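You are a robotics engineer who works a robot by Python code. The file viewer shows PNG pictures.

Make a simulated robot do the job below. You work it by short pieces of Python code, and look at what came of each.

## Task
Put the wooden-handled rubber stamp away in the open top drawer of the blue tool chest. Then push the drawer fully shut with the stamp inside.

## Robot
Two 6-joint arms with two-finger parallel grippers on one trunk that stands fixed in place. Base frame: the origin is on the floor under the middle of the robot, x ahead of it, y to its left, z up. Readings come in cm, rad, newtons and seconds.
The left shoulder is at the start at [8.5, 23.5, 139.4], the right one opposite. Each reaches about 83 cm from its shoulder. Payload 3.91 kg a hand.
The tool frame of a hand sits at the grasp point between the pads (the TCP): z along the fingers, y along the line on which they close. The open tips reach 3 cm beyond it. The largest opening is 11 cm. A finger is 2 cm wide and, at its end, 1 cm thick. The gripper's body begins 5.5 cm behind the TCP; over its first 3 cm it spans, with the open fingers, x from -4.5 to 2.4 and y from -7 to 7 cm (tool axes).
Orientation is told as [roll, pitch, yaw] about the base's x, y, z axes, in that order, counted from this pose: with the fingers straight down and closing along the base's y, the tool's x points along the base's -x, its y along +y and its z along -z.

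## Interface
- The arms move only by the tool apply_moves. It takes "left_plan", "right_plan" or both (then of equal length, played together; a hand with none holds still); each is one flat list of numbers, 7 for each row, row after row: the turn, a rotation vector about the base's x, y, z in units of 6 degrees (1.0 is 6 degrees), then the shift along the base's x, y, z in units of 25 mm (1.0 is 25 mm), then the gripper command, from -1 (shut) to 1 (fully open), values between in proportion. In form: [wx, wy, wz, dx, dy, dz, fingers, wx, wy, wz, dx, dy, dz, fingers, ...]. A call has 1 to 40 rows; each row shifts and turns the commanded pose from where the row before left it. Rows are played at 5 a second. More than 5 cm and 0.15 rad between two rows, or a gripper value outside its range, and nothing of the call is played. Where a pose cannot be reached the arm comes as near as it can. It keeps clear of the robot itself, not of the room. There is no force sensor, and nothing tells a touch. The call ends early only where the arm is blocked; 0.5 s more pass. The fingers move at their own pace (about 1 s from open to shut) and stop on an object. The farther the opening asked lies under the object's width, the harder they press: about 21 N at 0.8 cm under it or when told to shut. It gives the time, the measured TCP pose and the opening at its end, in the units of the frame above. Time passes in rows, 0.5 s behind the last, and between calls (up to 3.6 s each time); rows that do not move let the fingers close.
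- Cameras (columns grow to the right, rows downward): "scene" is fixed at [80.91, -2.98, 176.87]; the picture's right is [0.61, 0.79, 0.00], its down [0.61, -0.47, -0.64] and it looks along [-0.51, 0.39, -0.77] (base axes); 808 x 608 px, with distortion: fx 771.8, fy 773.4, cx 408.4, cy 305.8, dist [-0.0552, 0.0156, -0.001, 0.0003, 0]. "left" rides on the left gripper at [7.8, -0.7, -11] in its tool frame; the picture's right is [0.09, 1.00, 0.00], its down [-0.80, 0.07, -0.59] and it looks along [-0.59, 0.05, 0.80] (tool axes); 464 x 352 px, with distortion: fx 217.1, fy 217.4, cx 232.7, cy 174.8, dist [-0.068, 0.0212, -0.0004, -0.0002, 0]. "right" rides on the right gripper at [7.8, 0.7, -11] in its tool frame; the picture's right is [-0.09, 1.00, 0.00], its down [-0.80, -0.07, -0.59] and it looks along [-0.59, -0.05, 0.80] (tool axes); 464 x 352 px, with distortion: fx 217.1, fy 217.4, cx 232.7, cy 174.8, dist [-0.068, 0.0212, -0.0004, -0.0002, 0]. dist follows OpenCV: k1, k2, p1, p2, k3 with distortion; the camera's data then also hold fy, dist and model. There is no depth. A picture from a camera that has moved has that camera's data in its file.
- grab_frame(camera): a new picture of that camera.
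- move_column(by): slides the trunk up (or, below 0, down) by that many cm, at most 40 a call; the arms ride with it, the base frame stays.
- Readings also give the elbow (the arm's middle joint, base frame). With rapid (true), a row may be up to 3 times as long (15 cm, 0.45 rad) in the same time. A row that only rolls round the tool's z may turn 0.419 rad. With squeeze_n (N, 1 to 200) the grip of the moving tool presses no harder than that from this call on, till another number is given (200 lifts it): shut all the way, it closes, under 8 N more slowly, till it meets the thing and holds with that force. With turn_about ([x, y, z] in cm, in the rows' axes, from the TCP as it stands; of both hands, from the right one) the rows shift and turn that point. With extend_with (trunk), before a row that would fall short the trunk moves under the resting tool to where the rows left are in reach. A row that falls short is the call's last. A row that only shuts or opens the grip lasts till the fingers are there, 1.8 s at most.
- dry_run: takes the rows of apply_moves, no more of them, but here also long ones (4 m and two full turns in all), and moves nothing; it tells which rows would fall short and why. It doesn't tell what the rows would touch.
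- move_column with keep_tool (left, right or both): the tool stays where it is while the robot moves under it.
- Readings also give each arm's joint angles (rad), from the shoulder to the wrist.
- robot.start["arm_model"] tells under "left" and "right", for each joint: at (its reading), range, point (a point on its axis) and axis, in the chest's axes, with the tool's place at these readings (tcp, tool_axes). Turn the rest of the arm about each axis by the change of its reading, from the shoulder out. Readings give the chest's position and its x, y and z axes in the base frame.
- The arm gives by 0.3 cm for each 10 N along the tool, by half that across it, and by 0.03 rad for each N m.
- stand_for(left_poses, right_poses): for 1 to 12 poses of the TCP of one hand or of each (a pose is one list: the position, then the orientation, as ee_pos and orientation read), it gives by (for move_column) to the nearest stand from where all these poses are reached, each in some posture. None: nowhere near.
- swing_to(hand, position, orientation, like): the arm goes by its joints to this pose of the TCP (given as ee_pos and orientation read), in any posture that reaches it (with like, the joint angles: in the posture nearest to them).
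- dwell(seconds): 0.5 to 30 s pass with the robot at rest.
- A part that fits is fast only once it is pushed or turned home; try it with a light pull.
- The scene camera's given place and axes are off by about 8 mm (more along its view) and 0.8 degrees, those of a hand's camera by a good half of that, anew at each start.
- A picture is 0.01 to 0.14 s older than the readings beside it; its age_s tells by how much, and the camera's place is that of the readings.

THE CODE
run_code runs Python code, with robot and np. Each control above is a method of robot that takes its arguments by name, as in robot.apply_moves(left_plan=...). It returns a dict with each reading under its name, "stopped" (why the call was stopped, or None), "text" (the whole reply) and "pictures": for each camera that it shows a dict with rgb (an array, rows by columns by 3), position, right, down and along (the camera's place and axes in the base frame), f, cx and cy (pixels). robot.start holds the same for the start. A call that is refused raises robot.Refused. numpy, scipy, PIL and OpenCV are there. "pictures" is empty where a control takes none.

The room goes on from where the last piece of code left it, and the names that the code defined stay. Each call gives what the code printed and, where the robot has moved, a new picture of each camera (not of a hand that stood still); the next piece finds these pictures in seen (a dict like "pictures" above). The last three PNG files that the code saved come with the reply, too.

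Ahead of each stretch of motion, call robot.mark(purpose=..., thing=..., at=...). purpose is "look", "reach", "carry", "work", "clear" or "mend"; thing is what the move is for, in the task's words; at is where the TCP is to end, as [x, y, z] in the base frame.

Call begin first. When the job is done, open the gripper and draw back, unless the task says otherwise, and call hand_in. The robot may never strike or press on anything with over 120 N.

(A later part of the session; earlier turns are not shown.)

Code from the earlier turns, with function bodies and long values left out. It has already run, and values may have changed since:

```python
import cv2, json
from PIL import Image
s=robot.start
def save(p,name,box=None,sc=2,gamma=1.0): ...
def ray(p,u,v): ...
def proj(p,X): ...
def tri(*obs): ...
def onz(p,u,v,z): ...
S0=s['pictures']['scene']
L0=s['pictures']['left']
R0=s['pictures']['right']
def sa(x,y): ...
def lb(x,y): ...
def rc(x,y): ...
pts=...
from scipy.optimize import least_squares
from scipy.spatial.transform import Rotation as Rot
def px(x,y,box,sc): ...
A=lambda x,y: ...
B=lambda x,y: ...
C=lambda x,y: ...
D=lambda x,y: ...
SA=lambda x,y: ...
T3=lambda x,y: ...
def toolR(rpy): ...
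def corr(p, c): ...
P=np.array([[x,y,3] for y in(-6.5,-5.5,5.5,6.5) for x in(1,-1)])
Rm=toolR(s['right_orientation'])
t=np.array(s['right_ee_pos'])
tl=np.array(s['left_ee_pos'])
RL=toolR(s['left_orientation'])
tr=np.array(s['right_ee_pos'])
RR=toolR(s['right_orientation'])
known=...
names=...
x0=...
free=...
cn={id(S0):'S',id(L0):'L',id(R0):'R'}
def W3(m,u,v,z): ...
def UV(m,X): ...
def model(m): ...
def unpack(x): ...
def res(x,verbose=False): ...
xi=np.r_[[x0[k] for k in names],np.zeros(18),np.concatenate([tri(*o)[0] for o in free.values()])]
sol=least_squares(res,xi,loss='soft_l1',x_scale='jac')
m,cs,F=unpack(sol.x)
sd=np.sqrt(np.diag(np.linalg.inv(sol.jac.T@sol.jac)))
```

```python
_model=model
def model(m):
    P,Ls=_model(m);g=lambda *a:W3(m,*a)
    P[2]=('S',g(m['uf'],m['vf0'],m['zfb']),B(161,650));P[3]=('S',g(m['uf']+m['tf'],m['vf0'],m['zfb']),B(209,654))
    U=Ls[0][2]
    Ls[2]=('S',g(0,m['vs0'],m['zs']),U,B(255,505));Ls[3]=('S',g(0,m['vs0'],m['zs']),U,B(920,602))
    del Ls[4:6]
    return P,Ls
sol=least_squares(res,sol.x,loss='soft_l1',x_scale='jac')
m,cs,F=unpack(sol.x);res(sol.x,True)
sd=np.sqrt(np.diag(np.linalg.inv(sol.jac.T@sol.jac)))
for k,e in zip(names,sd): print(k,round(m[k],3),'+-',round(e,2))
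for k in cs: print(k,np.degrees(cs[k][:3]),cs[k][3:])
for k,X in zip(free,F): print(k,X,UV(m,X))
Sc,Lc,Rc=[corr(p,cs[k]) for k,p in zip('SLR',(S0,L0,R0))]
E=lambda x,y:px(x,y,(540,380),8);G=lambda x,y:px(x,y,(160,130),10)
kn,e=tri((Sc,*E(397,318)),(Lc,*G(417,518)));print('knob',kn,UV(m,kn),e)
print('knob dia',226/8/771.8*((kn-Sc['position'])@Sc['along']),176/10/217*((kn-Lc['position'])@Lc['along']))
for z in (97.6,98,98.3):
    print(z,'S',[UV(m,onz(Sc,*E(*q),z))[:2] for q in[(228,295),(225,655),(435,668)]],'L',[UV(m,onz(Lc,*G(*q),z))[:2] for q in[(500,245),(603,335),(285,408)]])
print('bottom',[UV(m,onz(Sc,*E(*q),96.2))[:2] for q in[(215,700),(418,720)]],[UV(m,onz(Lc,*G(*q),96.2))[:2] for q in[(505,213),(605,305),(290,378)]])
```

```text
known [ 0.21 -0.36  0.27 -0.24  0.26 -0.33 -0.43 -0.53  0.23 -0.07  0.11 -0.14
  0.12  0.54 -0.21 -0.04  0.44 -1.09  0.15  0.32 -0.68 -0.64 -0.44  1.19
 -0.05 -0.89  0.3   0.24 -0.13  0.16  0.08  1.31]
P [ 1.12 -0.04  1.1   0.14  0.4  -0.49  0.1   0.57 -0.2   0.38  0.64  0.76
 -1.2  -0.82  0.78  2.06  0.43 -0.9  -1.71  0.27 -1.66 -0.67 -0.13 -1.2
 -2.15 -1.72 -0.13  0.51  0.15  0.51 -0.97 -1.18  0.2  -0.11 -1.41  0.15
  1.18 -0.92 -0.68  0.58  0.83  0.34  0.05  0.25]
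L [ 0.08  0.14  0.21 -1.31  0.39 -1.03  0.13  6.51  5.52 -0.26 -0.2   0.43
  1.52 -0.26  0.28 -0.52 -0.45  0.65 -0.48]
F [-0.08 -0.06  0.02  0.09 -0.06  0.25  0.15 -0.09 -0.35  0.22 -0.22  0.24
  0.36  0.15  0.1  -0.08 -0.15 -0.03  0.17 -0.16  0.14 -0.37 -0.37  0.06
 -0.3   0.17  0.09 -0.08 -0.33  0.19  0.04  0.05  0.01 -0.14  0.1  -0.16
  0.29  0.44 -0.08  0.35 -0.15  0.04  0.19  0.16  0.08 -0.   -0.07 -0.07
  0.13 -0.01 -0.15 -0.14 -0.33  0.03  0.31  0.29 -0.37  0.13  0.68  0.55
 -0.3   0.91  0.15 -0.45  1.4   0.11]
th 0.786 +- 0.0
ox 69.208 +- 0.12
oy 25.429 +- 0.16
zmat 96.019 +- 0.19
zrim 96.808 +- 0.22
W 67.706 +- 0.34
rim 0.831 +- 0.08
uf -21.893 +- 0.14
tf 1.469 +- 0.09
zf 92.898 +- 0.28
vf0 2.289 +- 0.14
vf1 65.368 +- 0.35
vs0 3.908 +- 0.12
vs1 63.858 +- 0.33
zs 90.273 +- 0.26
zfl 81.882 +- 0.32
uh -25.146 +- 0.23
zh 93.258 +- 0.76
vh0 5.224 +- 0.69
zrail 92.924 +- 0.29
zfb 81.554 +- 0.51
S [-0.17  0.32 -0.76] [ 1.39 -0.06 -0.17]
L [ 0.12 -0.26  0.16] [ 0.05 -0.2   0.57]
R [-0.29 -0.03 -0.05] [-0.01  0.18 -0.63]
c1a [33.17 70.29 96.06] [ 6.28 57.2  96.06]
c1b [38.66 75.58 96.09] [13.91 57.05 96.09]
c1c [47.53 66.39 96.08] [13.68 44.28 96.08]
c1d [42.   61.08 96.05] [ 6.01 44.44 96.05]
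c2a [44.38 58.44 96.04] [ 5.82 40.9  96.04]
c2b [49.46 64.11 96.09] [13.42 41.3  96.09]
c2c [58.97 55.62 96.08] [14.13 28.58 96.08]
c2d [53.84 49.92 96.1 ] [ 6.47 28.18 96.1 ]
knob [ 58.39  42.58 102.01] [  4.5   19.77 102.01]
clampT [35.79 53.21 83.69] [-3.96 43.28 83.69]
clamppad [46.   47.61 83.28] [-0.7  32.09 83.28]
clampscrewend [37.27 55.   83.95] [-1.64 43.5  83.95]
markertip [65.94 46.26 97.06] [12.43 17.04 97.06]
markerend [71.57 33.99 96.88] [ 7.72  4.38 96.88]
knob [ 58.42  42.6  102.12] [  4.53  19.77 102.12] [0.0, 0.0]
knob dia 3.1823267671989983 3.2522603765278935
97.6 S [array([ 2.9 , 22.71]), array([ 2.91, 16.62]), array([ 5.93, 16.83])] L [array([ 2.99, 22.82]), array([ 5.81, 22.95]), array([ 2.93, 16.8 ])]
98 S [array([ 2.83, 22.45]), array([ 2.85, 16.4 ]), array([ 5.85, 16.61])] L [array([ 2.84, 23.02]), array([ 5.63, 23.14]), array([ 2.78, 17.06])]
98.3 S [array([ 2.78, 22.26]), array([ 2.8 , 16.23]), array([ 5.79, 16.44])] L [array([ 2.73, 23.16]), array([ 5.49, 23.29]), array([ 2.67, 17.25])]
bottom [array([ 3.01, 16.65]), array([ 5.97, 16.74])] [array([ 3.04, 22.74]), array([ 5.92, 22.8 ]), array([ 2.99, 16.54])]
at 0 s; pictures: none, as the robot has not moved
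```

```python
from scipy.interpolate import PchipInterpolator
TH=m['th'];Uv=np.array([np.cos(TH),np.sin(TH),0]);Vv=np.array([-np.sin(TH),np.cos(TH),0])
def ori(tilt,yaw=TH): # fingers lean toward +u by tilt (deg); rotation from the straight-down pose
    return Rot.from_euler('z',yaw)*Rot.from_euler('y',-np.radians(tilt))
def gw(w): return float(np.clip(2*w/11-1,-1,1))
def rows_from(P,Rs,Gs):
    out=[]
    for i in range(1,len(P)):
        w=(Rs[i]*Rs[i-1].inv()).as_rotvec()/np.radians(6)
        out+=list(w)+list((P[i]-P[i-1])/2.5)+[float(Gs[i])]
    return [float(x) for x in out]
def flow(wps,n):
    # wps: (pos, Rot, grip); smooth curve through them, eased at both ends
    P=np.array([w[0] for w in wps],float);R0_=wps[0][1]
    rv=np.array([(w[1]*R0_.inv()).as_rotvec() for w in wps]);g=np.array([w[2] for w in wps])
    d=np.r_[0,np.cumsum(np.maximum(np.linalg.norm(np.diff(P,axis=0),axis=1),np.linalg.norm(np.diff(rv,axis=0),axis=1)*20))];d/=d[-1]
    f=PchipInterpolator(d,np.c_[P,rv,g])
    tt=(np.arange(n)+.5)/n;v=np.minimum(1,np.minimum(tt,1-tt)/0.28);v=np.sin(v*np.pi/2);t=np.r_[0,np.cumsum(v)];t/=t[-1]
    Q=f(t)
    return Q[:,:3],[Rot.from_rotvec(q)*R0_ for q in Q[:,3:6]],np.clip(Q[:,6],-1,1)
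def pose(r,h='left'): return np.array(r[h+'_ee_pos']),Rot.from_euler('xyz',r[h+'_orientation'])
p0,r0=pose(s)
for tilt in (0,20,30,45):
    P=[p0,W3(m,4.5,19.8,110),W3(m,4.5,19.8,102),W3(m,4.5,19.8,108),W3(m,-11.5,22,106),W3(m,-11.5,22,88),W3(m,-11.5,22,100),W3(m,-29,32,100),W3(m,-29,32,92),W3(m,-5,32,92)]
    Rs=[r0]+[ori(0)]*6+[ori(tilt)]*3
    d=robot.dry_run(left_plan=rows_from(P,Rs,[0]*len(P)))
    print(tilt,d['text'])
```

```text
0 left hand would fall short: row 1, 2, 4, 5, 7 (row 1: joint 5 at its end (1 is at the shoulder); short by 19.9 cm and 0.698 rad; another posture of the arm reaches the last pose; with extend_with the robot looks for a place from which the rows are in reach)
20 left hand would fall short: row 1, 2, 4, 5, 7, 8 (row 1: joint 5 at its end (1 is at the shoulder); short by 19.9 cm and 0.698 rad; another posture of the arm reaches the last pose; with extend_with the robot looks for a place from which the rows are in reach)
30 left hand would fall short: row 1, 2, 4, 5, 7, 8 (row 1: joint 5 at its end (1 is at the shoulder); short by 19.9 cm and 0.698 rad; another posture of the arm reaches the last pose; with extend_with the robot looks for a place from which the rows are in reach)
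45 left hand would fall short: row 1, 2, 4, 5, 7, 8, 9 (row 1: joint 5 at its end (1 is at the shoulder); short by 19.9 cm and 0.698 rad; another posture of the arm reaches the last pose; with extend_with the robot looks for a place from which the rows are in reach)
at 0 s; pictures: scene
```

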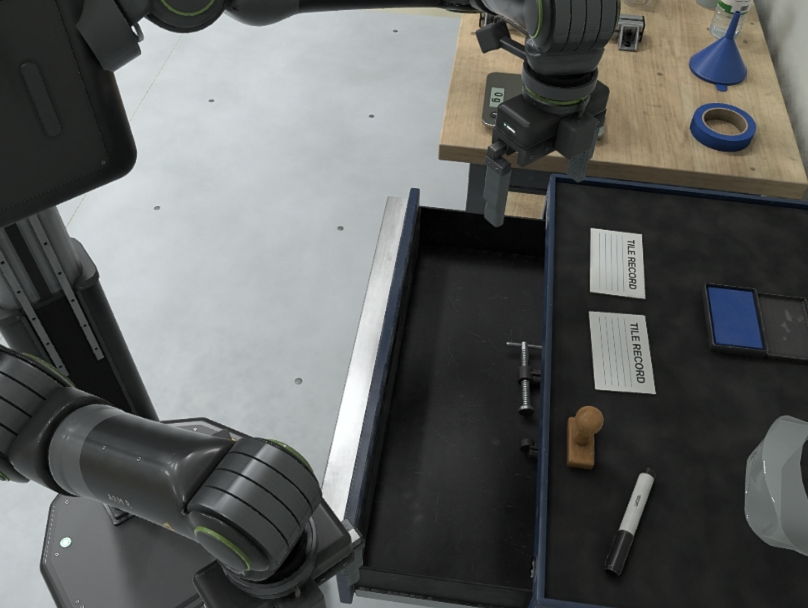

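```python
AM=s['arm_model'];CP=np.array(s['chest position']);CA=np.array(s['chest axes']).T
def fk(q,h='left',dz=0,allp=False):
    a=AM[h];R=np.eye(3);t=np.zeros(3);ps=[]
    for i in range(7):
        p=np.array(a['point'][i]);ax=np.array(a['axis'][i]);ps.append(CP+[0,0,dz]+CA@(R@p+t))
        if i==2: continue
        Ri=Rot.from_rotvec(ax/np.linalg.norm(ax)*(q[i]-a['at'][i])).as_matrix()
        t=R@(p-Ri@p)+t;R=R@Ri
    X=CP+[0,0,dz]+CA@(R@np.array(a['tcp'])+t);M=CA@R@np.array(a['tool_axes']).T
    return (X,M,np.array(ps)) if allp else (X,M)
print(fk(AM['left']['at']))
idx=[0,1,3,4,5,6]
def ik(p,r,q0,h='left',dz=0):
    M=r.as_matrix()@np.diag([-1,1,-1.])
    def f(x):
        q=np.zeros(7);q[idx]=x;X,N=fk(q,h,dz);return np.r_[X-p,20*Rot.from_matrix(N@M.T).as_rotvec()]
    o=least_squares(f,np.array(q0)[idx],method='lm');q=np.zeros(7);q[idx]=o.x;return q,np.linalg.norm(o.fun)
def trace(P,Rs,q,h='left',dz=0,k=5):
    for i in range(1,len(P)):
        rv=(Rs[i]*Rs[i-1].inv()).as_rotvec()
        for t in np.linspace(0,1,k+1)[1:]:
            q,e=ik(P[i-1]+(P[i]-P[i-1])*t,Rot.from_rotvec(rv*t)*Rs[i-1],q,h,dz)
        print(i,P[i],q[idx],round(e,2),'elbow',fk(q,h,dz,True)[2][3])
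    return q
Rs=[r0]+[ori(0)]*6+[ori(30)]*3
trace(P,Rs,AM['left']['at'])
```

```text
(array([ 40.48,  46.73, 123.73]), array([[-1.,  0.,  0.],
       [ 0.,  1.,  0.],
       [-0.,  0., -1.]]))
1 [ 58.38  42.6  110.  ] [ 0.67  0.61  1.27  0.57 -1.98  0.78] 0.0 elbow [ 31.07  41.36 119.09]
2 [ 58.38  42.6  102.  ] [ 0.61  0.54  1.14  0.5  -1.79  0.72] 0.0 elbow [ 29.8   39.64 116.52]
3 [ 58.38  42.6  108.  ] [ 0.65  0.59  1.25  0.55 -1.93  0.77] 0.0 elbow [ 30.67  40.97 118.35]
4 [ 45.51  32.83 106.  ] [ 0.32  0.45  1.9   0.54 -2.17  1.04] 0.0 elbow [ 21.1   38.19 110.16]
5 [45.51 32.83 88.  ] [ 0.18  0.28  1.48  0.28 -1.65  0.8 ] 0.0 elbow [ 16.44  32.83 106.55]
6 [ 45.51  32.83 100.  ] [ 0.24  0.38  1.79  0.42 -2.01  0.94] 0.0 elbow [ 18.68  36.17 108.33]
7 [ 26.07  27.52 100.  ] [-0.58 -0.38  2.44 -0.47 -1.35  0.36] 0.0 elbow [ -6.84   9.7  110.5 ]
8 [26.07 27.52 92.  ] [-0.61 -0.29  2.18 -0.46 -1.12  0.54] 0.0 elbow [ -8.46  12.52 110.13]
9 [43.03 44.5  92.  ] [-0.08  0.45  1.75  0.05 -1.31  0.88] 0.0 elbow [  7.27  38.62 107.71]
at 0 s; pictures: none, as the robot has not moved
```

```python
def scan(P,Rs,q,dz=0,pr=False):
    Q=[]
    for p,r in zip(P,Rs):
        q,e=ik(p,r,q,'left',dz);Q.append(q)
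        if pr: print(UV(m,p),q[idx],round(e,2),'elbow',fk(q,'left',dz,True)[2][3])
    Q=np.array(Q);return Q
for tilt in (10,15,20):
    o=ori(tilt);zt=o.apply([0,0,-1])
    P1,R1,G1=flow([(p0,r0,1),(kn-zt*8,o,0)],12)
    Q=scan(P1,R1,AM['left']['at']);print(tilt,'reach',Q[:,5])
    P2,R2,G2=flow([(kn,o,0),(kn+[0,0,3],o,0),(W3(m,-3,21,105.3),o,0),(W3(m,-9,22,100),o,0),(W3(m,-9.5,22,88),o,0)],12)
    Q=scan(P2,R2,Q[-1]);print(tilt,'carry',Q[:,5])
qq=Q[-1]
for tilt in (10,20,30):
  for v in (28,34,42):
    print('push',tilt,v)
    o=ori(tilt)
    scan([W3(m,-12,24,98),W3(m,-20,v-4,99),W3(m,-28.5,v,98),W3(m,-28.5,v,93),W3(m,-16,v,93),W3(m,-4,v,93)],[o]*6,qq,pr=True)
```

```text
10 reach [-1.94 -1.95 -1.99 -2.03 -2.06 -2.08 -2.08 -2.07 -2.05 -2.02 -1.99 -1.96
 -1.95]
10 carry [-1.72 -1.75 -1.8  -1.84 -1.92 -1.97 -1.96 -1.91 -1.83 -1.74 -1.64 -1.57
 -1.54]
15 reach [-1.94 -1.95 -1.98 -2.02 -2.04 -2.06 -2.06 -2.05 -2.03 -2.   -1.96 -1.94
 -1.92]
15 carry [-1.69 -1.71 -1.76 -1.8  -1.88 -1.94 -1.93 -1.87 -1.79 -1.69 -1.59 -1.51
 -1.48]
20 reach [-1.94 -1.95 -1.97 -2.   -2.02 -2.03 -2.04 -2.03 -2.01 -1.98 -1.94 -1.91
 -1.9 ]
20 carry [-1.64 -1.67 -1.72 -1.76 -1.84 -1.89 -1.88 -1.81 -1.73 -1.63 -1.53 -1.45
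 -1.42]
push 10 28
[-12.  24.  98.] [ 0.12  0.33  1.89  0.22 -1.88  0.88] 0.0 elbow [ 14.31  34.73 106.69]
[-20.  24.  99.] [-0.    0.11  2.12 -0.01 -1.99  0.79] 0.0 elbow [  9.89  27.35 104.53]
[-28.5  28.   98. ] [-0.28 -0.14  2.32 -0.24 -1.89  0.58] 0.0 elbow [  0.47  18.5  105.42]
[-28.5  28.   93. ] [-0.33 -0.13  2.17 -0.22 -1.7   0.61] 0.0 elbow [ -1.24  18.56 105.81]
[-16.  28.  93.] [-0.07  0.29  1.93  0.16 -1.73  0.84] 0.0 elbow [  7.37  33.41 105.71]
[-4. 28. 93.] [ 0.15  0.5   1.57  0.38 -1.59  0.81] 0.0 elbow [ 15.26  40.15 109.3 ]
push 10 34
[-12.  24.  98.] [ 0.12  0.33  1.89  0.22 -1.88  0.88] 0.0 elbow [ 14.31  34.73 106.69]
[-20.  30.  99.] [-0.13  0.31  2.21  0.19 -1.94  0.9 ] 0.0 elbow [  5.19  34.05 106.01]
[-28.5  34.   98. ] [-0.41  0.1   2.39 -0.   -1.87  0.73] 0.0 elbow [ -4.59  26.48 106.64]
[-28.5  34.   93. ] [-0.45  0.06  2.24 -0.03 -1.67  0.7 ] 0.0 elbow [ -5.95  24.97 107.07]
[-16.  34.  93.] [-0.2   0.46  1.99  0.32 -1.65  0.9 ] 0.0 elbow [  2.81  38.8  108.2 ]
[-4. 34. 93.] [ 0.03  0.64  1.63  0.51 -1.52  0.83] 0.0 elbow [ 10.92  44.28 111.24]
push 10 42
[-12.  24.  98.] [ 0.12  0.33  1.89  0.22 -1.88  0.88] 0.0 elbow [ 14.31  34.73 106.69]
[-20.  38.  99.] [-0.34  0.63  2.27  0.47 -1.73  1.08] 0.0 elbow [ -1.58  43.76 112.3 ]
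[-28.5  42.   98. ] [-0.63  0.48  2.43  0.29 -1.64  0.99] 0.0 elbow [-11.35  38.19 113.71]
[-28.5  42.   93. ] [-0.63  0.36  2.27  0.21 -1.5   0.87] 0.0 elbow [-11.99  34.44 112.34]
[-16.  42.  93.] [-0.39  0.7   2.02  0.51 -1.44  0.98] 0.0 elbow [ -2.81  45.6  114.25]
[-4. 42. 93.] [-0.14  0.82  1.65  0.69 -1.37  0.83] 0.0 elbow [  5.52  49.14 115.56]
push 20 28
[-12.  24.  98.] [ 0.06  0.24  1.96 -0.01 -1.77  0.81] 0.0 elbow [ 12.1   31.88 105.52]
[-20.  24.  99.] [-0.08 -0.02  2.16 -0.26 -1.82  0.66] 0.0 elbow [  7.3   22.9  104.28]
[-28.5  28.   98. ] [-0.39 -0.31  2.33 -0.45 -1.61  0.44] 0.0 elbow [ -2.    12.38 107.54]
[-28.5  28.   93. ] [-0.43 -0.27  2.18 -0.41 -1.45  0.53] 0.0 elbow [ -3.4   13.62 107.58]
[-16.  28.  93.] [-0.14  0.19  1.98 -0.05 -1.6   0.79] 0.0 elbow [  5.03  30.22 105.05]
[-4. 28. 93.] [ 0.08  0.45  1.66  0.19 -1.49  0.83] 0.0 elbow [ 13.05  38.59 108.07]
push 20 34
[-12.  24.  98.] [ 0.06  0.24  1.96 -0.01 -1.77  0.81] 0.0 elbow [ 12.1   31.88 105.52]
[-20.  30.  99.] [-0.2   0.18  2.26 -0.07 -1.81  0.77] 0.0 elbow [  2.68  29.61 105.21]
[-28.5  34.   98. ] [-0.51 -0.07  2.41 -0.24 -1.63  0.58] 0.0 elbow [ -7.12  20.16 107.7 ]
[-28.5  34.   93. ] [-0.54 -0.08  2.25 -0.23 -1.44  0.61] 0.0 elbow [ -8.12  19.84 108.21]
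[-16.  34.  93.] [-0.26  0.36  2.04  0.1  -1.53  0.87] 0.0 elbow [  0.48  35.78 107.33]
[-4. 34. 93.] [-0.04  0.59  1.71  0.33 -1.42  0.86] 0.0 elbow [  8.68  42.94 110.17]
push 20 42
[-12.  24.  98.] [ 0.06  0.24  1.96 -0.01 -1.77  0.81] 0.0 elbow [ 12.1   31.88 105.52]
[-20.  38.  99.] [-0.4   0.5   2.33  0.2  -1.66  0.99] 0.0 elbow [ -4.1   39.88 110.69]
[-28.5  42.   98. ] [-0.7   0.31  2.45  0.03 -1.5   0.86] 0.0 elbow [-14.12  32.34 113.15]
[-28.5  42.   93. ] [-0.71  0.23  2.28 -0.02 -1.33  0.8 ] 0.0 elbow [-14.26  29.52 112.47]
[-16.  42.  93.] [-0.45  0.61  2.07  0.28 -1.35  0.99] 0.0 elbow [ -5.13  43.04 113.21]
[-4. 42. 93.] [-0.21  0.78  1.74  0.5  -1.26  0.91] 0.0 elbow [  3.27  48.14 114.83]
push 30 28
[-12.  24.  98.] [-0.01  0.15  2.   -0.23 -1.61  0.76] 0.0 elbow [  9.69  28.59 104.68]
[-20.  24.  99.] [-0.16 -0.15  2.18 -0.47 -1.58  0.58] 0.0 elbow [  4.51  18.27 104.83]
[-28.5  28.   98. ] [-0.51 -0.48  2.32 -0.57 -1.27  0.36] 0.0 elbow [ -3.89   6.81 110.73]
[-28.5  28.   93. ] [-0.52 -0.39  2.16 -0.55 -1.15  0.49] 0.0 elbow [ -5.08   9.29 109.91]
[-16.  28.  93.] [-0.2   0.1   2.   -0.26 -1.42  0.76] 0.0 elbow [  2.68  26.74 104.81]
[-4. 28. 93.] [ 0.02  0.38  1.71 -0.   -1.37  0.85] 0.0 elbow [ 10.91  36.59 106.93]
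push 30 34
[-12.  24.  98.] [-0.01  0.15  2.   -0.23 -1.61  0.76] 0.0 elbow [  9.69  28.59 104.68]
[-20.  30.  99.] [-0.28  0.04  2.27 -0.3  -1.6   0.67] 0.0 elbow [ -0.04  24.67 105.19]
[-28.5  34.   98. ] [-0.61 -0.24  2.4  -0.39 -1.33  0.48] 0.0 elbow [ -9.14  14.06 109.97]
[-28.5  34.   93. ] [-0.63 -0.21  2.23 -0.4  -1.17  0.57] 0.0 elbow [ -9.79  15.08 110.03]
[-16.  34.  93.] [-0.33  0.26  2.06 -0.12 -1.37  0.84] 0.0 elbow [ -1.81  32.25 106.77]
[-4. 34. 93.] [-0.1   0.53  1.77  0.12 -1.31  0.9 ] 0.0 elbow [  6.56  41.05 109.02]
push 30 42
[-12.  24.  98.] [-0.01  0.15  2.   -0.23 -1.61  0.76] 0.0 elbow [  9.69  28.59 104.68]
[-20.  38.  99.] [-0.47  0.36  2.34 -0.06 -1.52  0.89] 0.0 elbow [ -6.76  35.05 109.54]
[-28.5  42.   98. ] [-0.78  0.14  2.44 -0.18 -1.28  0.76] 0.0 elbow [-16.34  26.06 113.64]
[-28.5  42.   93. ] [-0.78  0.09  2.26 -0.22 -1.11  0.76] 0.0 elbow [-15.96  24.53 113.19]
[-16.  42.  93.] [-0.5   0.51  2.09  0.04 -1.23  0.99] 0.0 elbow [ -7.36  39.75 112.13]
[-4. 42. 93.] [-0.27  0.72  1.79  0.28 -1.15  0.98] 0.0 elbow [  1.21  46.52 113.74]
at 0 s; pictures: none, as the robot has not moved
```

```python
o15=ori(15);zt=o15.apply([0,0,-1])
pre=kn-zt*7.5
P1,R1,G1=flow([(p0,r0,1),(np.array([47.5,44.2,115.0]),ori(11,TH*0.55),gw(9)),(pre,o15,gw(7))],11)
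Q=scan(P1,R1,AM['left']['at']);print(Q[:,5])
plan=rows_from(P1,R1,G1);print(np.array(plan).reshape(-1,7))
d=robot.dry_run(left_plan=plan);print(d['text'])
if 'short' not in d['text'] or 'no row' in d['text'].lower():
    robot.mark(purpose='reach',thing='wooden-handled rubber stamp',at=[float(x) for x in kn])
    r=robot.apply_moves(left_plan=plan);print(r['text']);print(pre)
```

```text
[-1.94 -1.93 -1.91 -1.9  -1.91 -1.93 -1.95 -1.96 -1.95 -1.94 -1.92 -1.91]
[[ 0.02 -0.14  0.26  0.12 -0.07 -0.23  0.98]
 [ 0.06 -0.38  0.71  0.36 -0.19 -0.62  0.92]
 [ 0.08 -0.47  0.95  0.55 -0.26 -0.8   0.84]
 [ 0.09 -0.42  0.94  0.62 -0.27 -0.77  0.75]
 [ 0.09 -0.31  0.89  0.67 -0.27 -0.69  0.67]
 [ 0.08 -0.2   0.84  0.72 -0.27 -0.62  0.59]
 [ 0.08 -0.18  0.8   0.78 -0.27 -0.57  0.51]
 [ 0.09 -0.14  0.76  0.85 -0.27 -0.52  0.43]
 [ 0.08 -0.09  0.69  0.87 -0.25 -0.44  0.35]
 [ 0.05 -0.03  0.47  0.66 -0.18 -0.28  0.29]
 [ 0.02 -0.    0.17  0.25 -0.07 -0.09  0.27]]
every row is in reach
t: 4.0
left_ee_pos: [56.77, 41.11, 109.31]
left_orientation: [0.006, -0.263, 0.785]
left_grip_width: 6.96
left_joint angles: [0.515, 0.548, 0.0, 1.611, 0.361, -1.937, 0.848]
left_elbow: [27.22, 40.25, 114.88]
right_ee_pos: [59.07, 3.56, 112.34]
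right_orientation: [0.0, 0.001, -0.002]
right_grip_width: 11.01
right_joint angles: [0.953, -0.349, 0.0, 1.114, -0.126, -2.026, 0.426]
right_elbow: [34.38, -8.16, 120.58]
left joints allow a turn about the tool's z of: [3.84, -2.094]
trunk travel left (down, up): [-88.8, 5.2]
chest position: [0.61, 0.36, 139.34]
chest axes: [[1.0, 0.0, -0.0046], [0.0, 1.0, -0.002], [0.0046, 0.002, 1.0]]
[ 57.05  41.23 109.37]
at 4 s; pictures: scene, left
```

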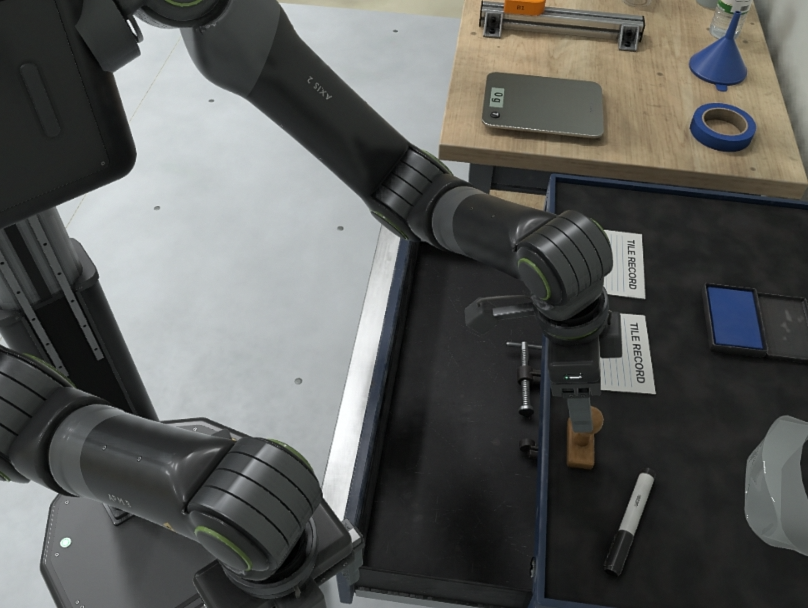

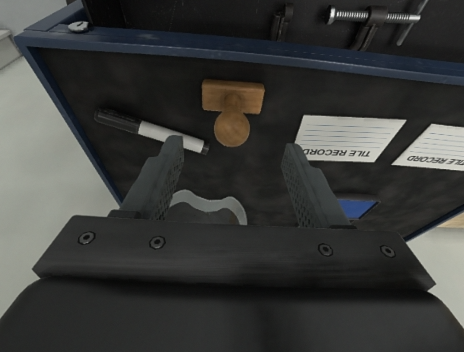

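```python
L1=seen['left'];L1c=corr(L1,cs['L'])
im=cv2.resize((255*(L1['rgb']/255.)**0.6).astype(np.uint8),None,fx=3,fy=3,interpolation=cv2.INTER_CUBIC)
def dot(im,p,X,sc=3,box=(0,0),c=(255,0,0)):
    for q in proj(p,X): cv2.circle(im,tuple(int(round(v)) for v in ((q-box+.5)*sc-.5)),2,c,-1)
dot(im,L1c,[kn]+list(F[:8]));dot(im,L1c,[W3(m,0,v,m['zrail']) for v in range(0,60,4)],c=(0,255,0));dot(im,L1c,[W3(m,m['rim'],v,m['zrim']) for v in range(1,60,4)],c=(255,255,0));dot(im,L1c,F[9:12])
Image.fromarray(im).save('a.png')
save(L1,'b.png',(180,60,290,160),9,0.7)
print(proj(L1c,kn))
```

```text
[[231.88 128.18]]
at 4 s; pictures: a.png, b.png
```

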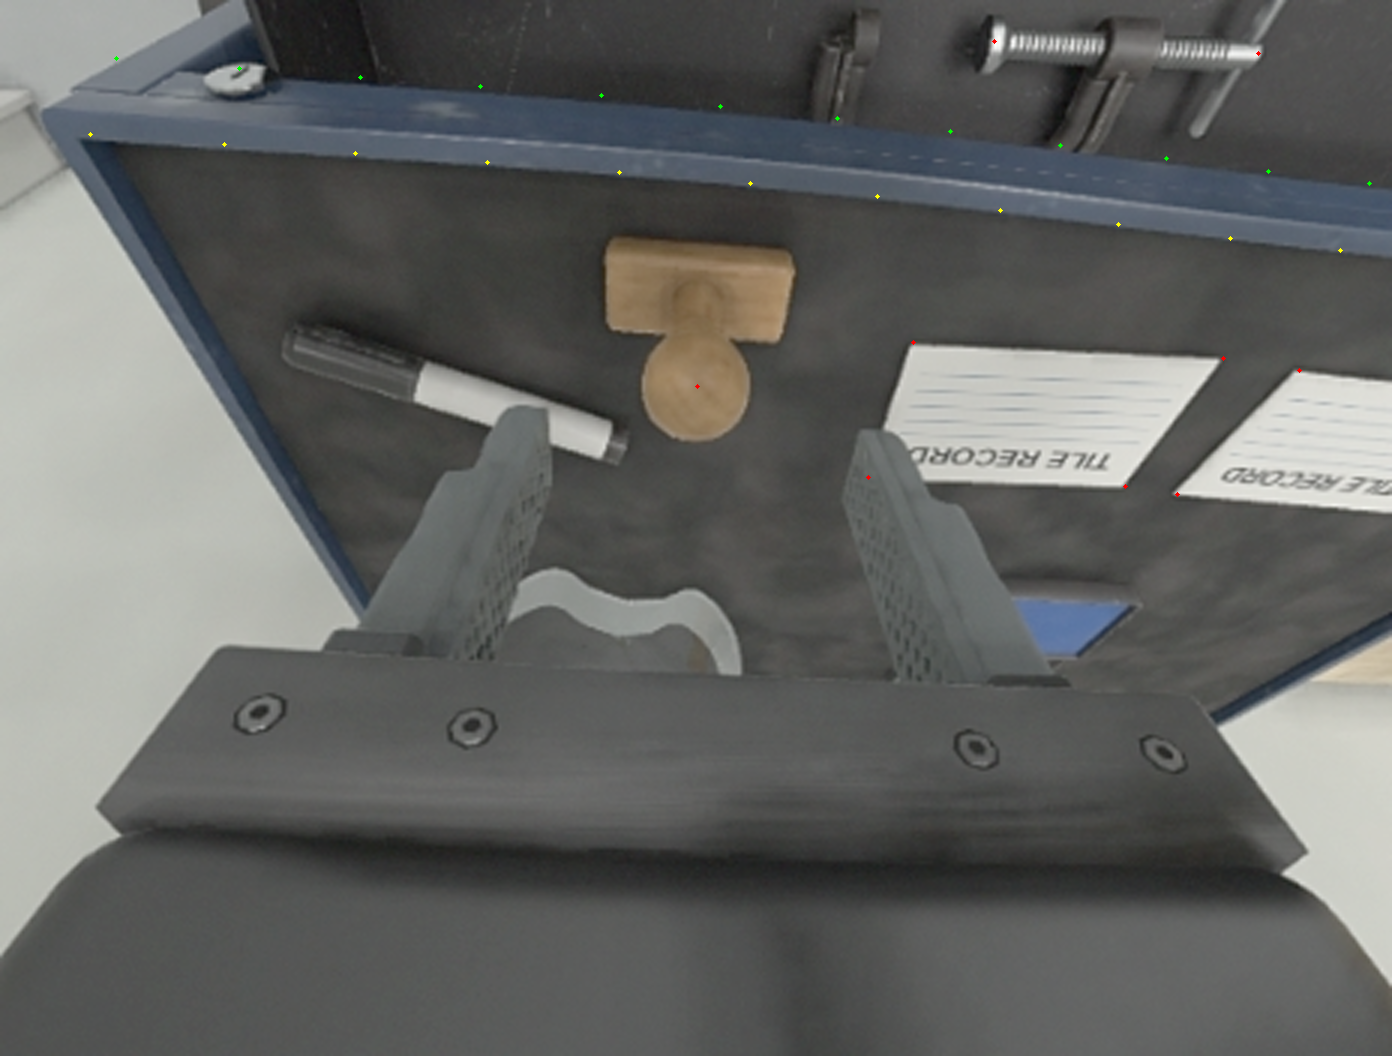

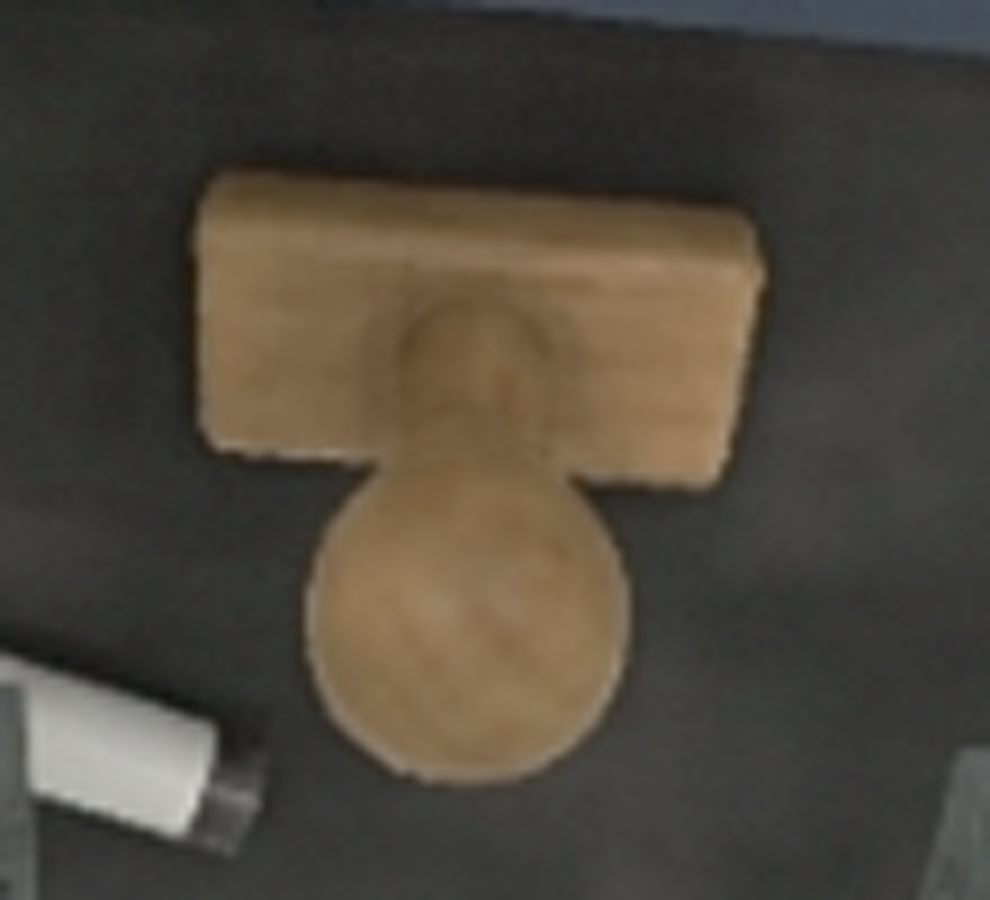

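```python
p1,r1=pose(r)
grasp=kn-zt*0.5
P,Rs,Gs=flow([(p1,r1,gw(7)),(grasp,o15,gw(6))],6)
plan=rows_from(P,Rs,Gs)+[0,0,0,0,0,0,-1]
robot.mark(purpose='reach',thing='wooden-handled rubber stamp',at=[float(x) for x in grasp])
r=robot.apply_moves(left_plan=plan);print(r['text']);print(grasp)
```

```text
t: 7.4
left_ee_pos: [58.26, 42.35, 102.72]
left_orientation: [-0.006, -0.26, 0.789]
left_grip_width: 3.02
left_joint angles: [0.482, 0.504, 0.0, 1.421, 0.311, -1.717, 0.791]
left_elbow: [26.3, 39.0, 113.49]
right_ee_pos: [59.07, 3.56, 112.34]
right_orientation: [0.0, 0.001, -0.002]
right_grip_width: 11.01
right_joint angles: [0.953, -0.349, 0.0, 1.115, -0.126, -2.026, 0.426]
right_elbow: [34.38, -8.16, 120.58]
left joints allow a turn about the tool's z of: [3.665, -2.094]
trunk travel left (down, up): [-88.8, 5.2]
chest position: [0.62, 0.37, 139.34]
chest axes: [[1.0, 0.0, -0.0047], [0.0, 1.0, -0.0021], [0.0047, 0.0021, 1.0]]
[ 58.33  42.51 102.6 ]
at 7 s; pictures: scene, left
```

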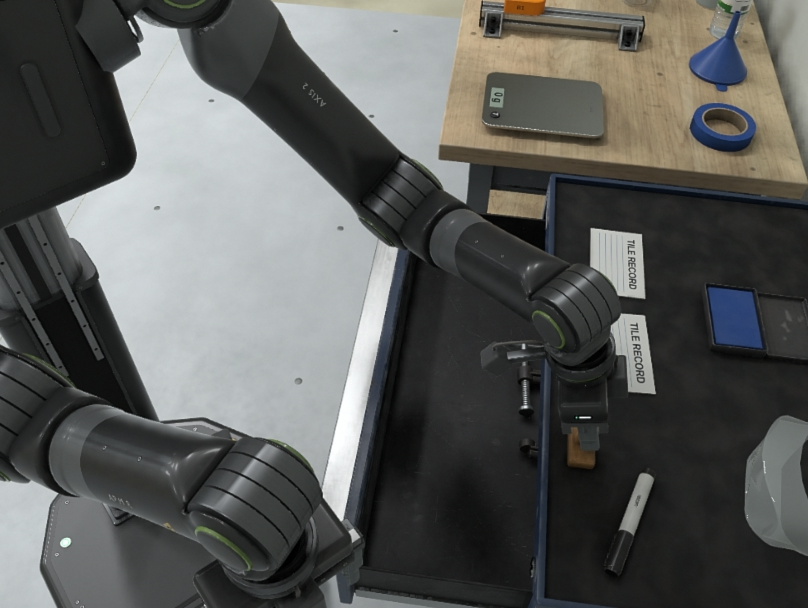

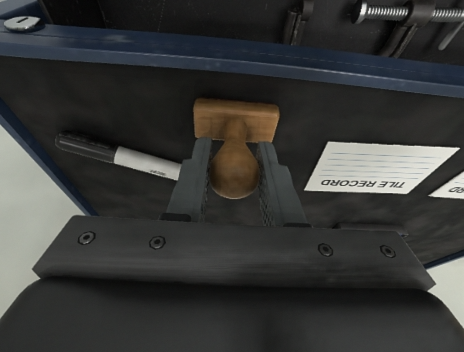

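```python
p2,r2=pose(r);hold=p2[2]-m['zmat'];u2=UV(m,p2);print(u2,hold)
place=W3(m,-9.5,21,m['zfl']+hold)
wps=[(p2,r2,-1),(W3(m,u2[0]-0.4,u2[1],105.3),o15,-1),(W3(m,0.5,20,106.6),o15,-1),(W3(m,-4.5,20.4,105.6),o15,-1),(W3(m,-8.5,20.8,100.5),o15,-1),(W3(m,-9.5,21,95),o15,-1),(place+[0,0,2.0],o15,-1)]
P,Rs,Gs=flow(wps,16)
Q=scan(P,Rs,r['left_joint angles']);print(Q[:,5]);print(np.array([UV(m,p) for p in P]))
plan=rows_from(P,Rs,Gs)
d=robot.dry_run(left_plan=plan);print(d['text'])
if 'every row is in reach' in d['text']:
    robot.mark(purpose='carry',thing='wooden-handled rubber stamp',at=[float(x) for x in place])
    r=robot.apply_moves(left_plan=plan);print(r['text']);print(P[-1])
```

```text
[  4.24  19.7  102.72] 6.70115430131942
[-1.7  -1.72 -1.75 -1.8  -1.86 -1.91 -1.94 -1.96 -1.95 -1.91 -1.86 -1.8
 -1.74 -1.67 -1.62 -1.58 -1.57]
[[  4.24  19.7  102.72]
 [  4.23  19.7  103.19]
 [  4.09  19.7  104.41]
 [  3.6   19.72 105.59]
 [  1.58  19.9  106.46]
 [ -0.67  20.09 106.53]
 [ -2.93  20.27 106.11]
 [ -4.82  20.43 105.45]
 [ -6.45  20.58 104.07]
 [ -7.81  20.71 102.1 ]
 [ -8.62  20.82 100.09]
 [ -9.16  20.93  98.  ]
 [ -9.47  20.99  95.78]
 [ -9.5   21.    93.74]
 [ -9.5   21.    92.06]
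 [ -9.5   21.    90.97]
 [ -9.5   21.    90.58]]
every row is in reach
t: 10.9
left_ee_pos: [47.62, 33.67, 90.63]
left_orientation: [0.0, -0.261, 0.785]
left_grip_width: 3.02
left_joint angles: [0.134, 0.216, 0.0, 1.63, 0.026, -1.576, 0.813]
left_elbow: [15.14, 30.81, 105.72]
right_ee_pos: [59.07, 3.55, 112.34]
right_orientation: [0.0, 0.001, -0.002]
right_grip_width: 11.01
right_joint angles: [0.956, -0.347, 0.0, 1.108, -0.124, -2.025, 0.428]
right_elbow: [34.18, -8.08, 120.44]
left joints allow a turn about the tool's z of: [3.665, -2.094]
trunk travel left (down, up): [-88.8, 5.2]
chest position: [0.63, 0.22, 139.25]
chest axes: [[1.0, 0.0, -0.0041], [0.0, 1.0, -0.0016], [0.0041, 0.0016, 1.0]]
[47.63 33.54 90.58]
at 11 s; pictures: scene, left
```

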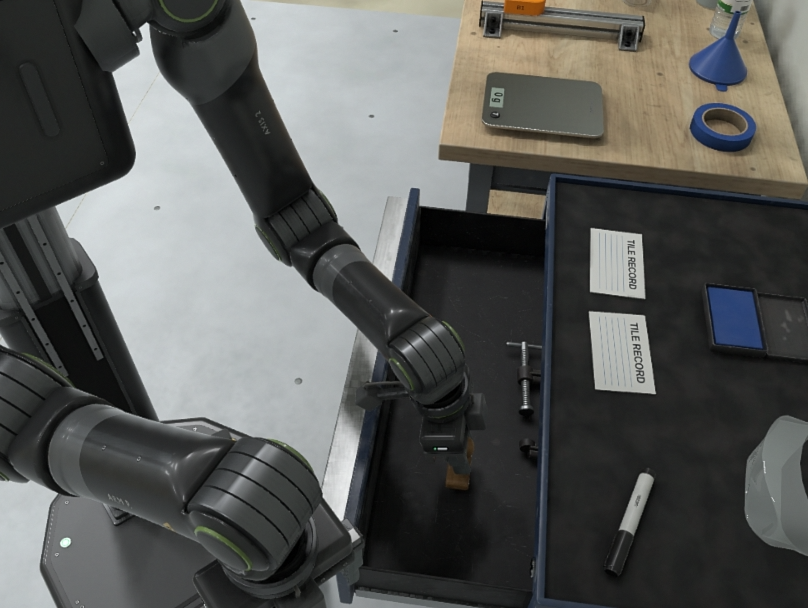

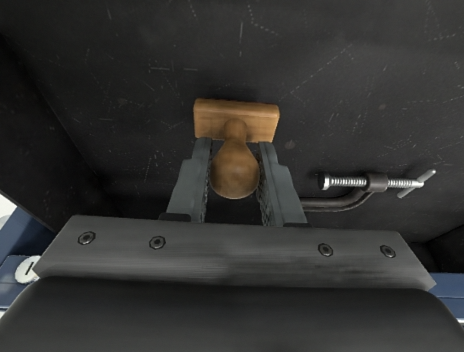

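```python
L3=seen['left'];L3c=corr(L3,cs['L']);S3=seen['scene']
def ortho(p,z,ur=(-20,2),vr=(5,45),k=20):
    u=np.arange(ur[0],ur[1],1/k);v=np.arange(vr[0],vr[1],1/k);UU,VV=np.meshgrid(u,v,indexing='ij')
    X=np.array([m['ox'],m['oy'],z])+UU.reshape(-1,1)*Uv+VV.reshape(-1,1)*Vv
    q=proj(p,X).reshape(len(u),len(v),2).astype(np.float32)
    g=cv2.cvtColor(p['rgb'],cv2.COLOR_RGB2GRAY).astype(np.float32)
    return cv2.remap(g,q[...,0],q[...,1],cv2.INTER_CUBIC)
def hp(a): return cv2.GaussianBlur(a,(0,0),1.5)-cv2.GaussianBlur(a,(0,0),12)
ims=[np.clip(128+hp(ortho(p,81.9))*g,0,255).astype(np.uint8) for p,g in((L3c,12),(Sc,12),(Lc,20))]
Image.fromarray(np.vstack(ims)).save('a.png')
save(L3,'b.png',None,3,0.5)
print(tri((L3c,324.5,182),(L1c,*T3(994,42))),tri((L3c,420,183),(L1c,*T3(1258,53))))
```

```text
(array([46.07, 47.38, 83.95]), [0.03, 0.03]) (array([37.28, 55.14, 83.71]), [0.09, 0.09])
at 11 s; pictures: a.png, b.png
```

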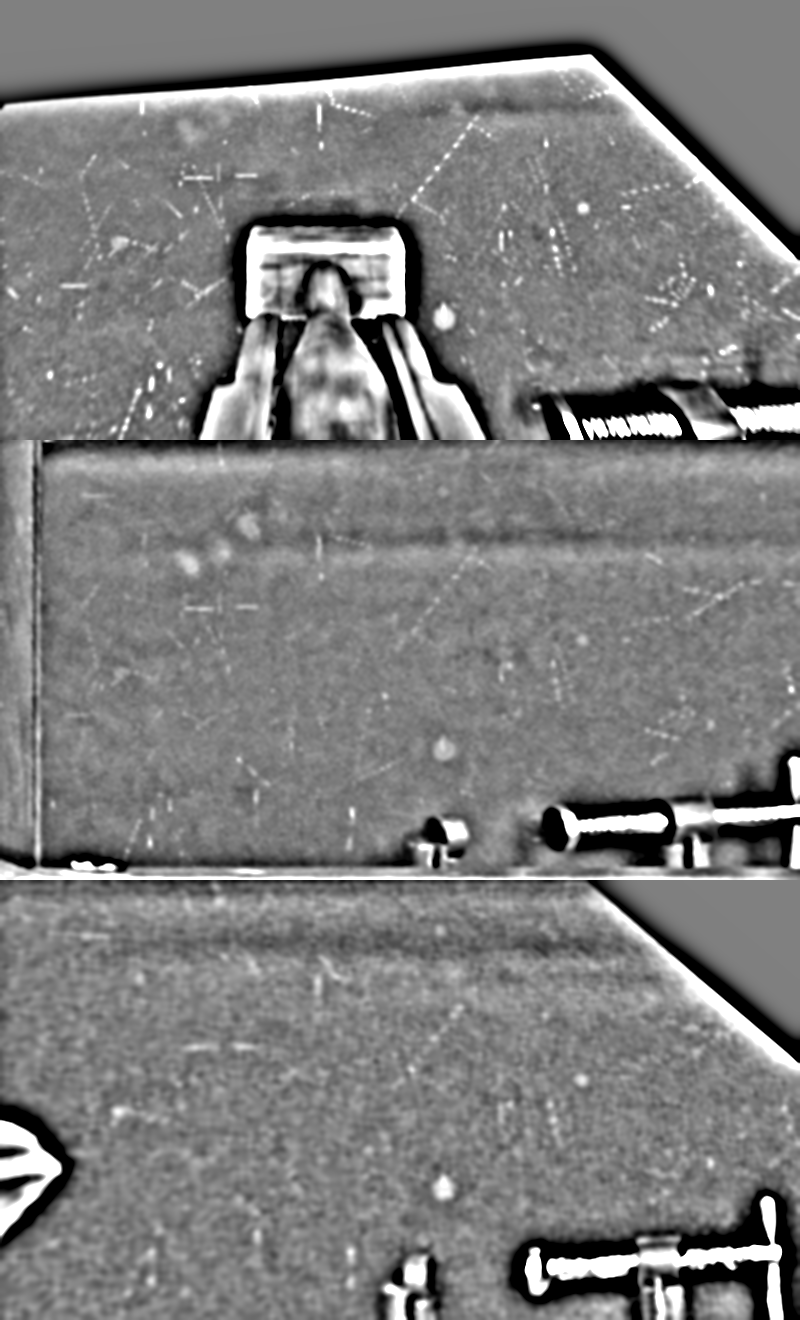

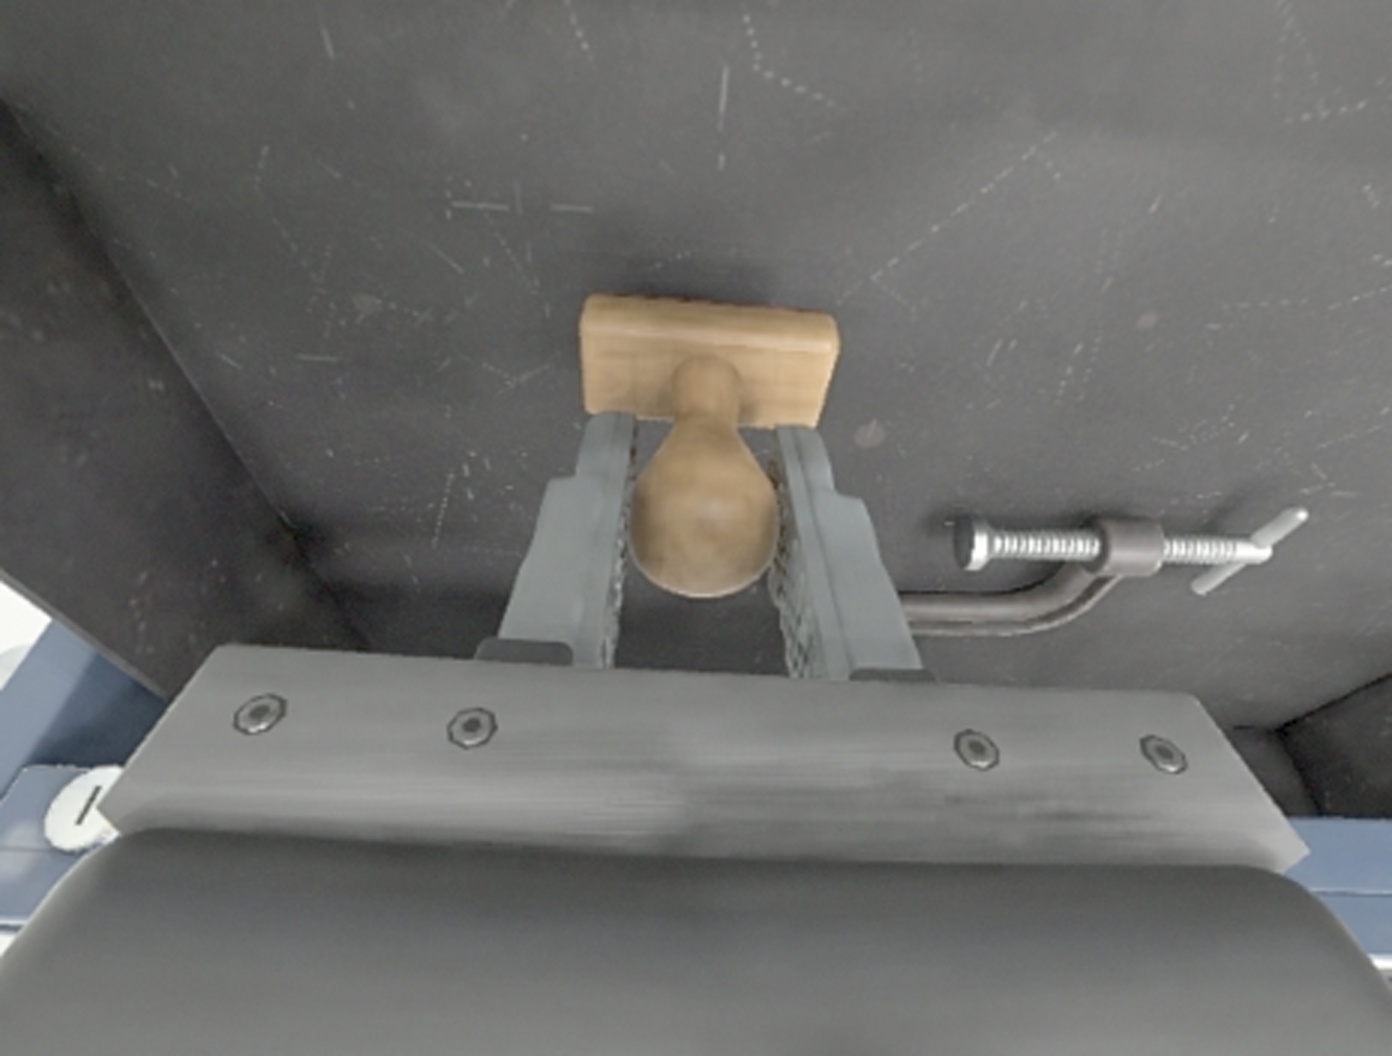

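```python
def o2(p,x,y): return (p,*proj(p,W3(m,-20+y/20,5+x/20,81.9))[0])
for a,b,c in [((443,317),(443,308),(443,308)),((583,208),(583,199),(581,200)),((247,176),(247,167),(244,166)),((120,244),(121,236),(119,233))]:
    print(tri(o2(L3c,*a),o2(Sc,*b),o2(Lc,*c)))
g=lambda p:cv2.cvtColor(p['rgb'],cv2.COLOR_RGB2GRAY).astype(np.float32)
for box in [(375,180,440,240),(500,335,545,425),(570,220,670,400)]:
    a=g(S0)[box[1]:box[3],box[0]:box[2]];b=g(S3)[box[1]:box[3],box[0]:box[2]]
    print(cv2.phaseCorrelate(a.copy(),b.copy(),cv2.createHanningWindow(a.shape[::-1],cv2.CV_32F)))
save(S3,'a.png',(320,330,560,520),5,0.6)
```

```text
(array([46.82, 41.34, 82.16]), [0.15, 0.08, 0.14])
(array([38.14, 42.4 , 82.19]), [0.19, 0.11, 0.12])
(array([48.76, 29.48, 82.26]), [0.21, 0.15, 0.11])
(array([55.58, 27.46, 82.16]), [0.21, 0.12, 0.17])
((-0.0066514911055222115, -0.027313135506467745), 1.0091552585363388)
((0.5865550299295066, -0.06717746351060327), 0.9539515509428801)
((0.019513087904464044, 0.0026764022149308175), 0.9929676035775079)
at 11 s; pictures: a.png
```

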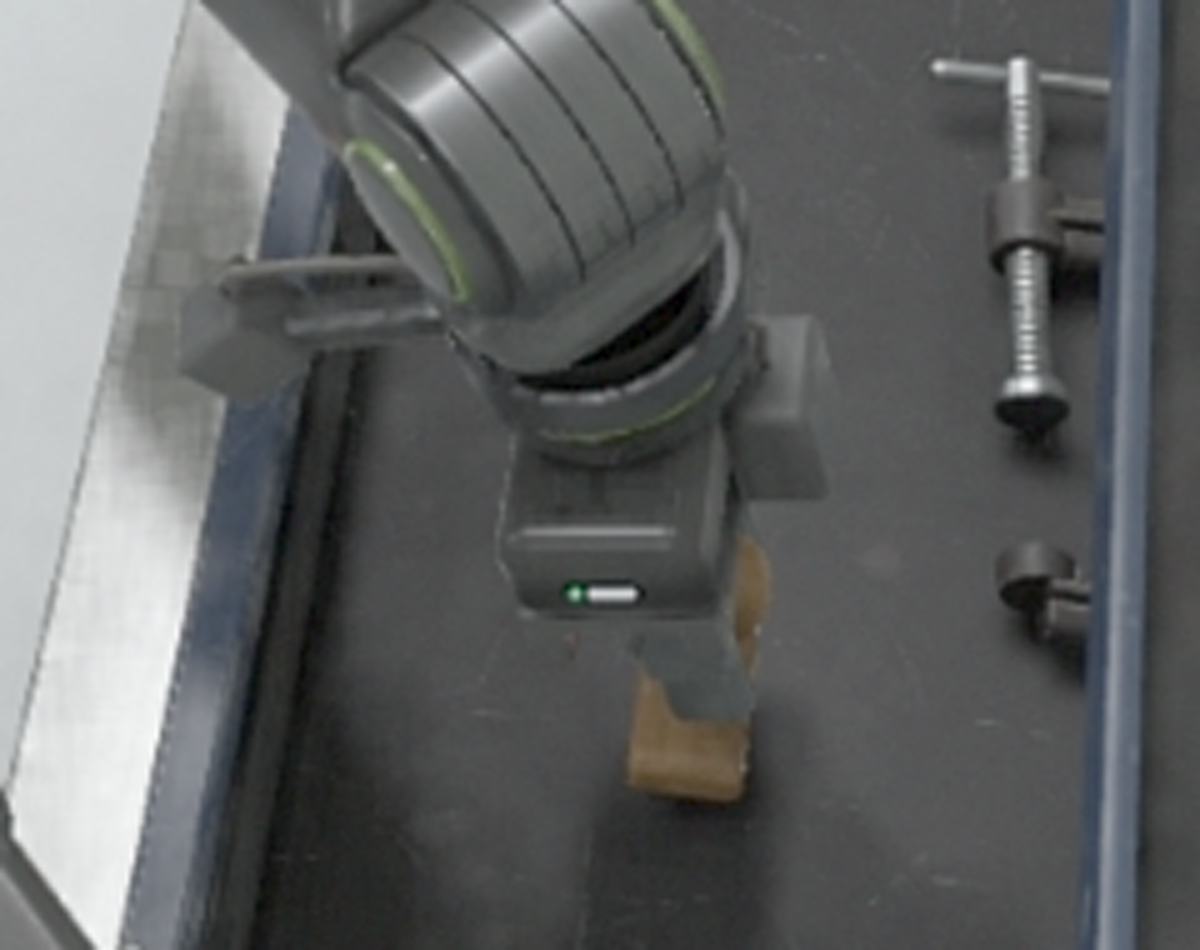

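```python
p3,r3=pose(r)
tgt=np.r_[p3[:2],88.65]
dz=tgt[2]-p3[2]
plan=[]
for f in (.35,.35,.2,.1,0): plan+=[0,0,0,0,0,dz*f/2.5,-1]
robot.mark(purpose='carry',thing='wooden-handled rubber stamp',at=[float(x) for x in tgt])
r=robot.apply_moves(left_plan=plan);print(r['left_ee_pos'],r['left_orientation'],r['left_grip_width'],r['stopped'])
L4=r['pictures'].get('left')
robot.mark(purpose='clear',thing='wooden-handled rubber stamp',at=[float(x) for x in tgt])
r=robot.apply_moves(left_plan=[0,0,0,0,0,0,gw(6)]);print(r['text'])
```

```text
[47.75, 33.62, 88.64] [0.0, -0.261, 0.785] 3.02 None
t: 12.9
left_ee_pos: [47.75, 33.62, 88.62]
left_orientation: [0.0, -0.259, 0.785]
left_grip_width: 6.0
left_joint angles: [0.133, 0.206, 0.0, 1.564, 0.017, -1.51, 0.812]
left_elbow: [14.91, 30.57, 105.65]
right_ee_pos: [59.07, 3.55, 112.33]
right_orientation: [0.0, 0.001, -0.002]
right_grip_width: 11.01
right_joint angles: [0.956, -0.347, 0.0, 1.108, -0.124, -2.023, 0.428]
right_elbow: [34.39, -7.75, 120.49]
left joints allow a turn about the tool's z of: [3.665, -2.094]
trunk travel left (down, up): [-88.8, 5.2]
chest position: [0.63, 0.21, 139.25]
chest axes: [[1.0, 0.0, -0.0041], [0.0, 1.0, -0.0015], [0.0041, 0.0015, 1.0]]
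at 13 s; pictures: scene, left
```

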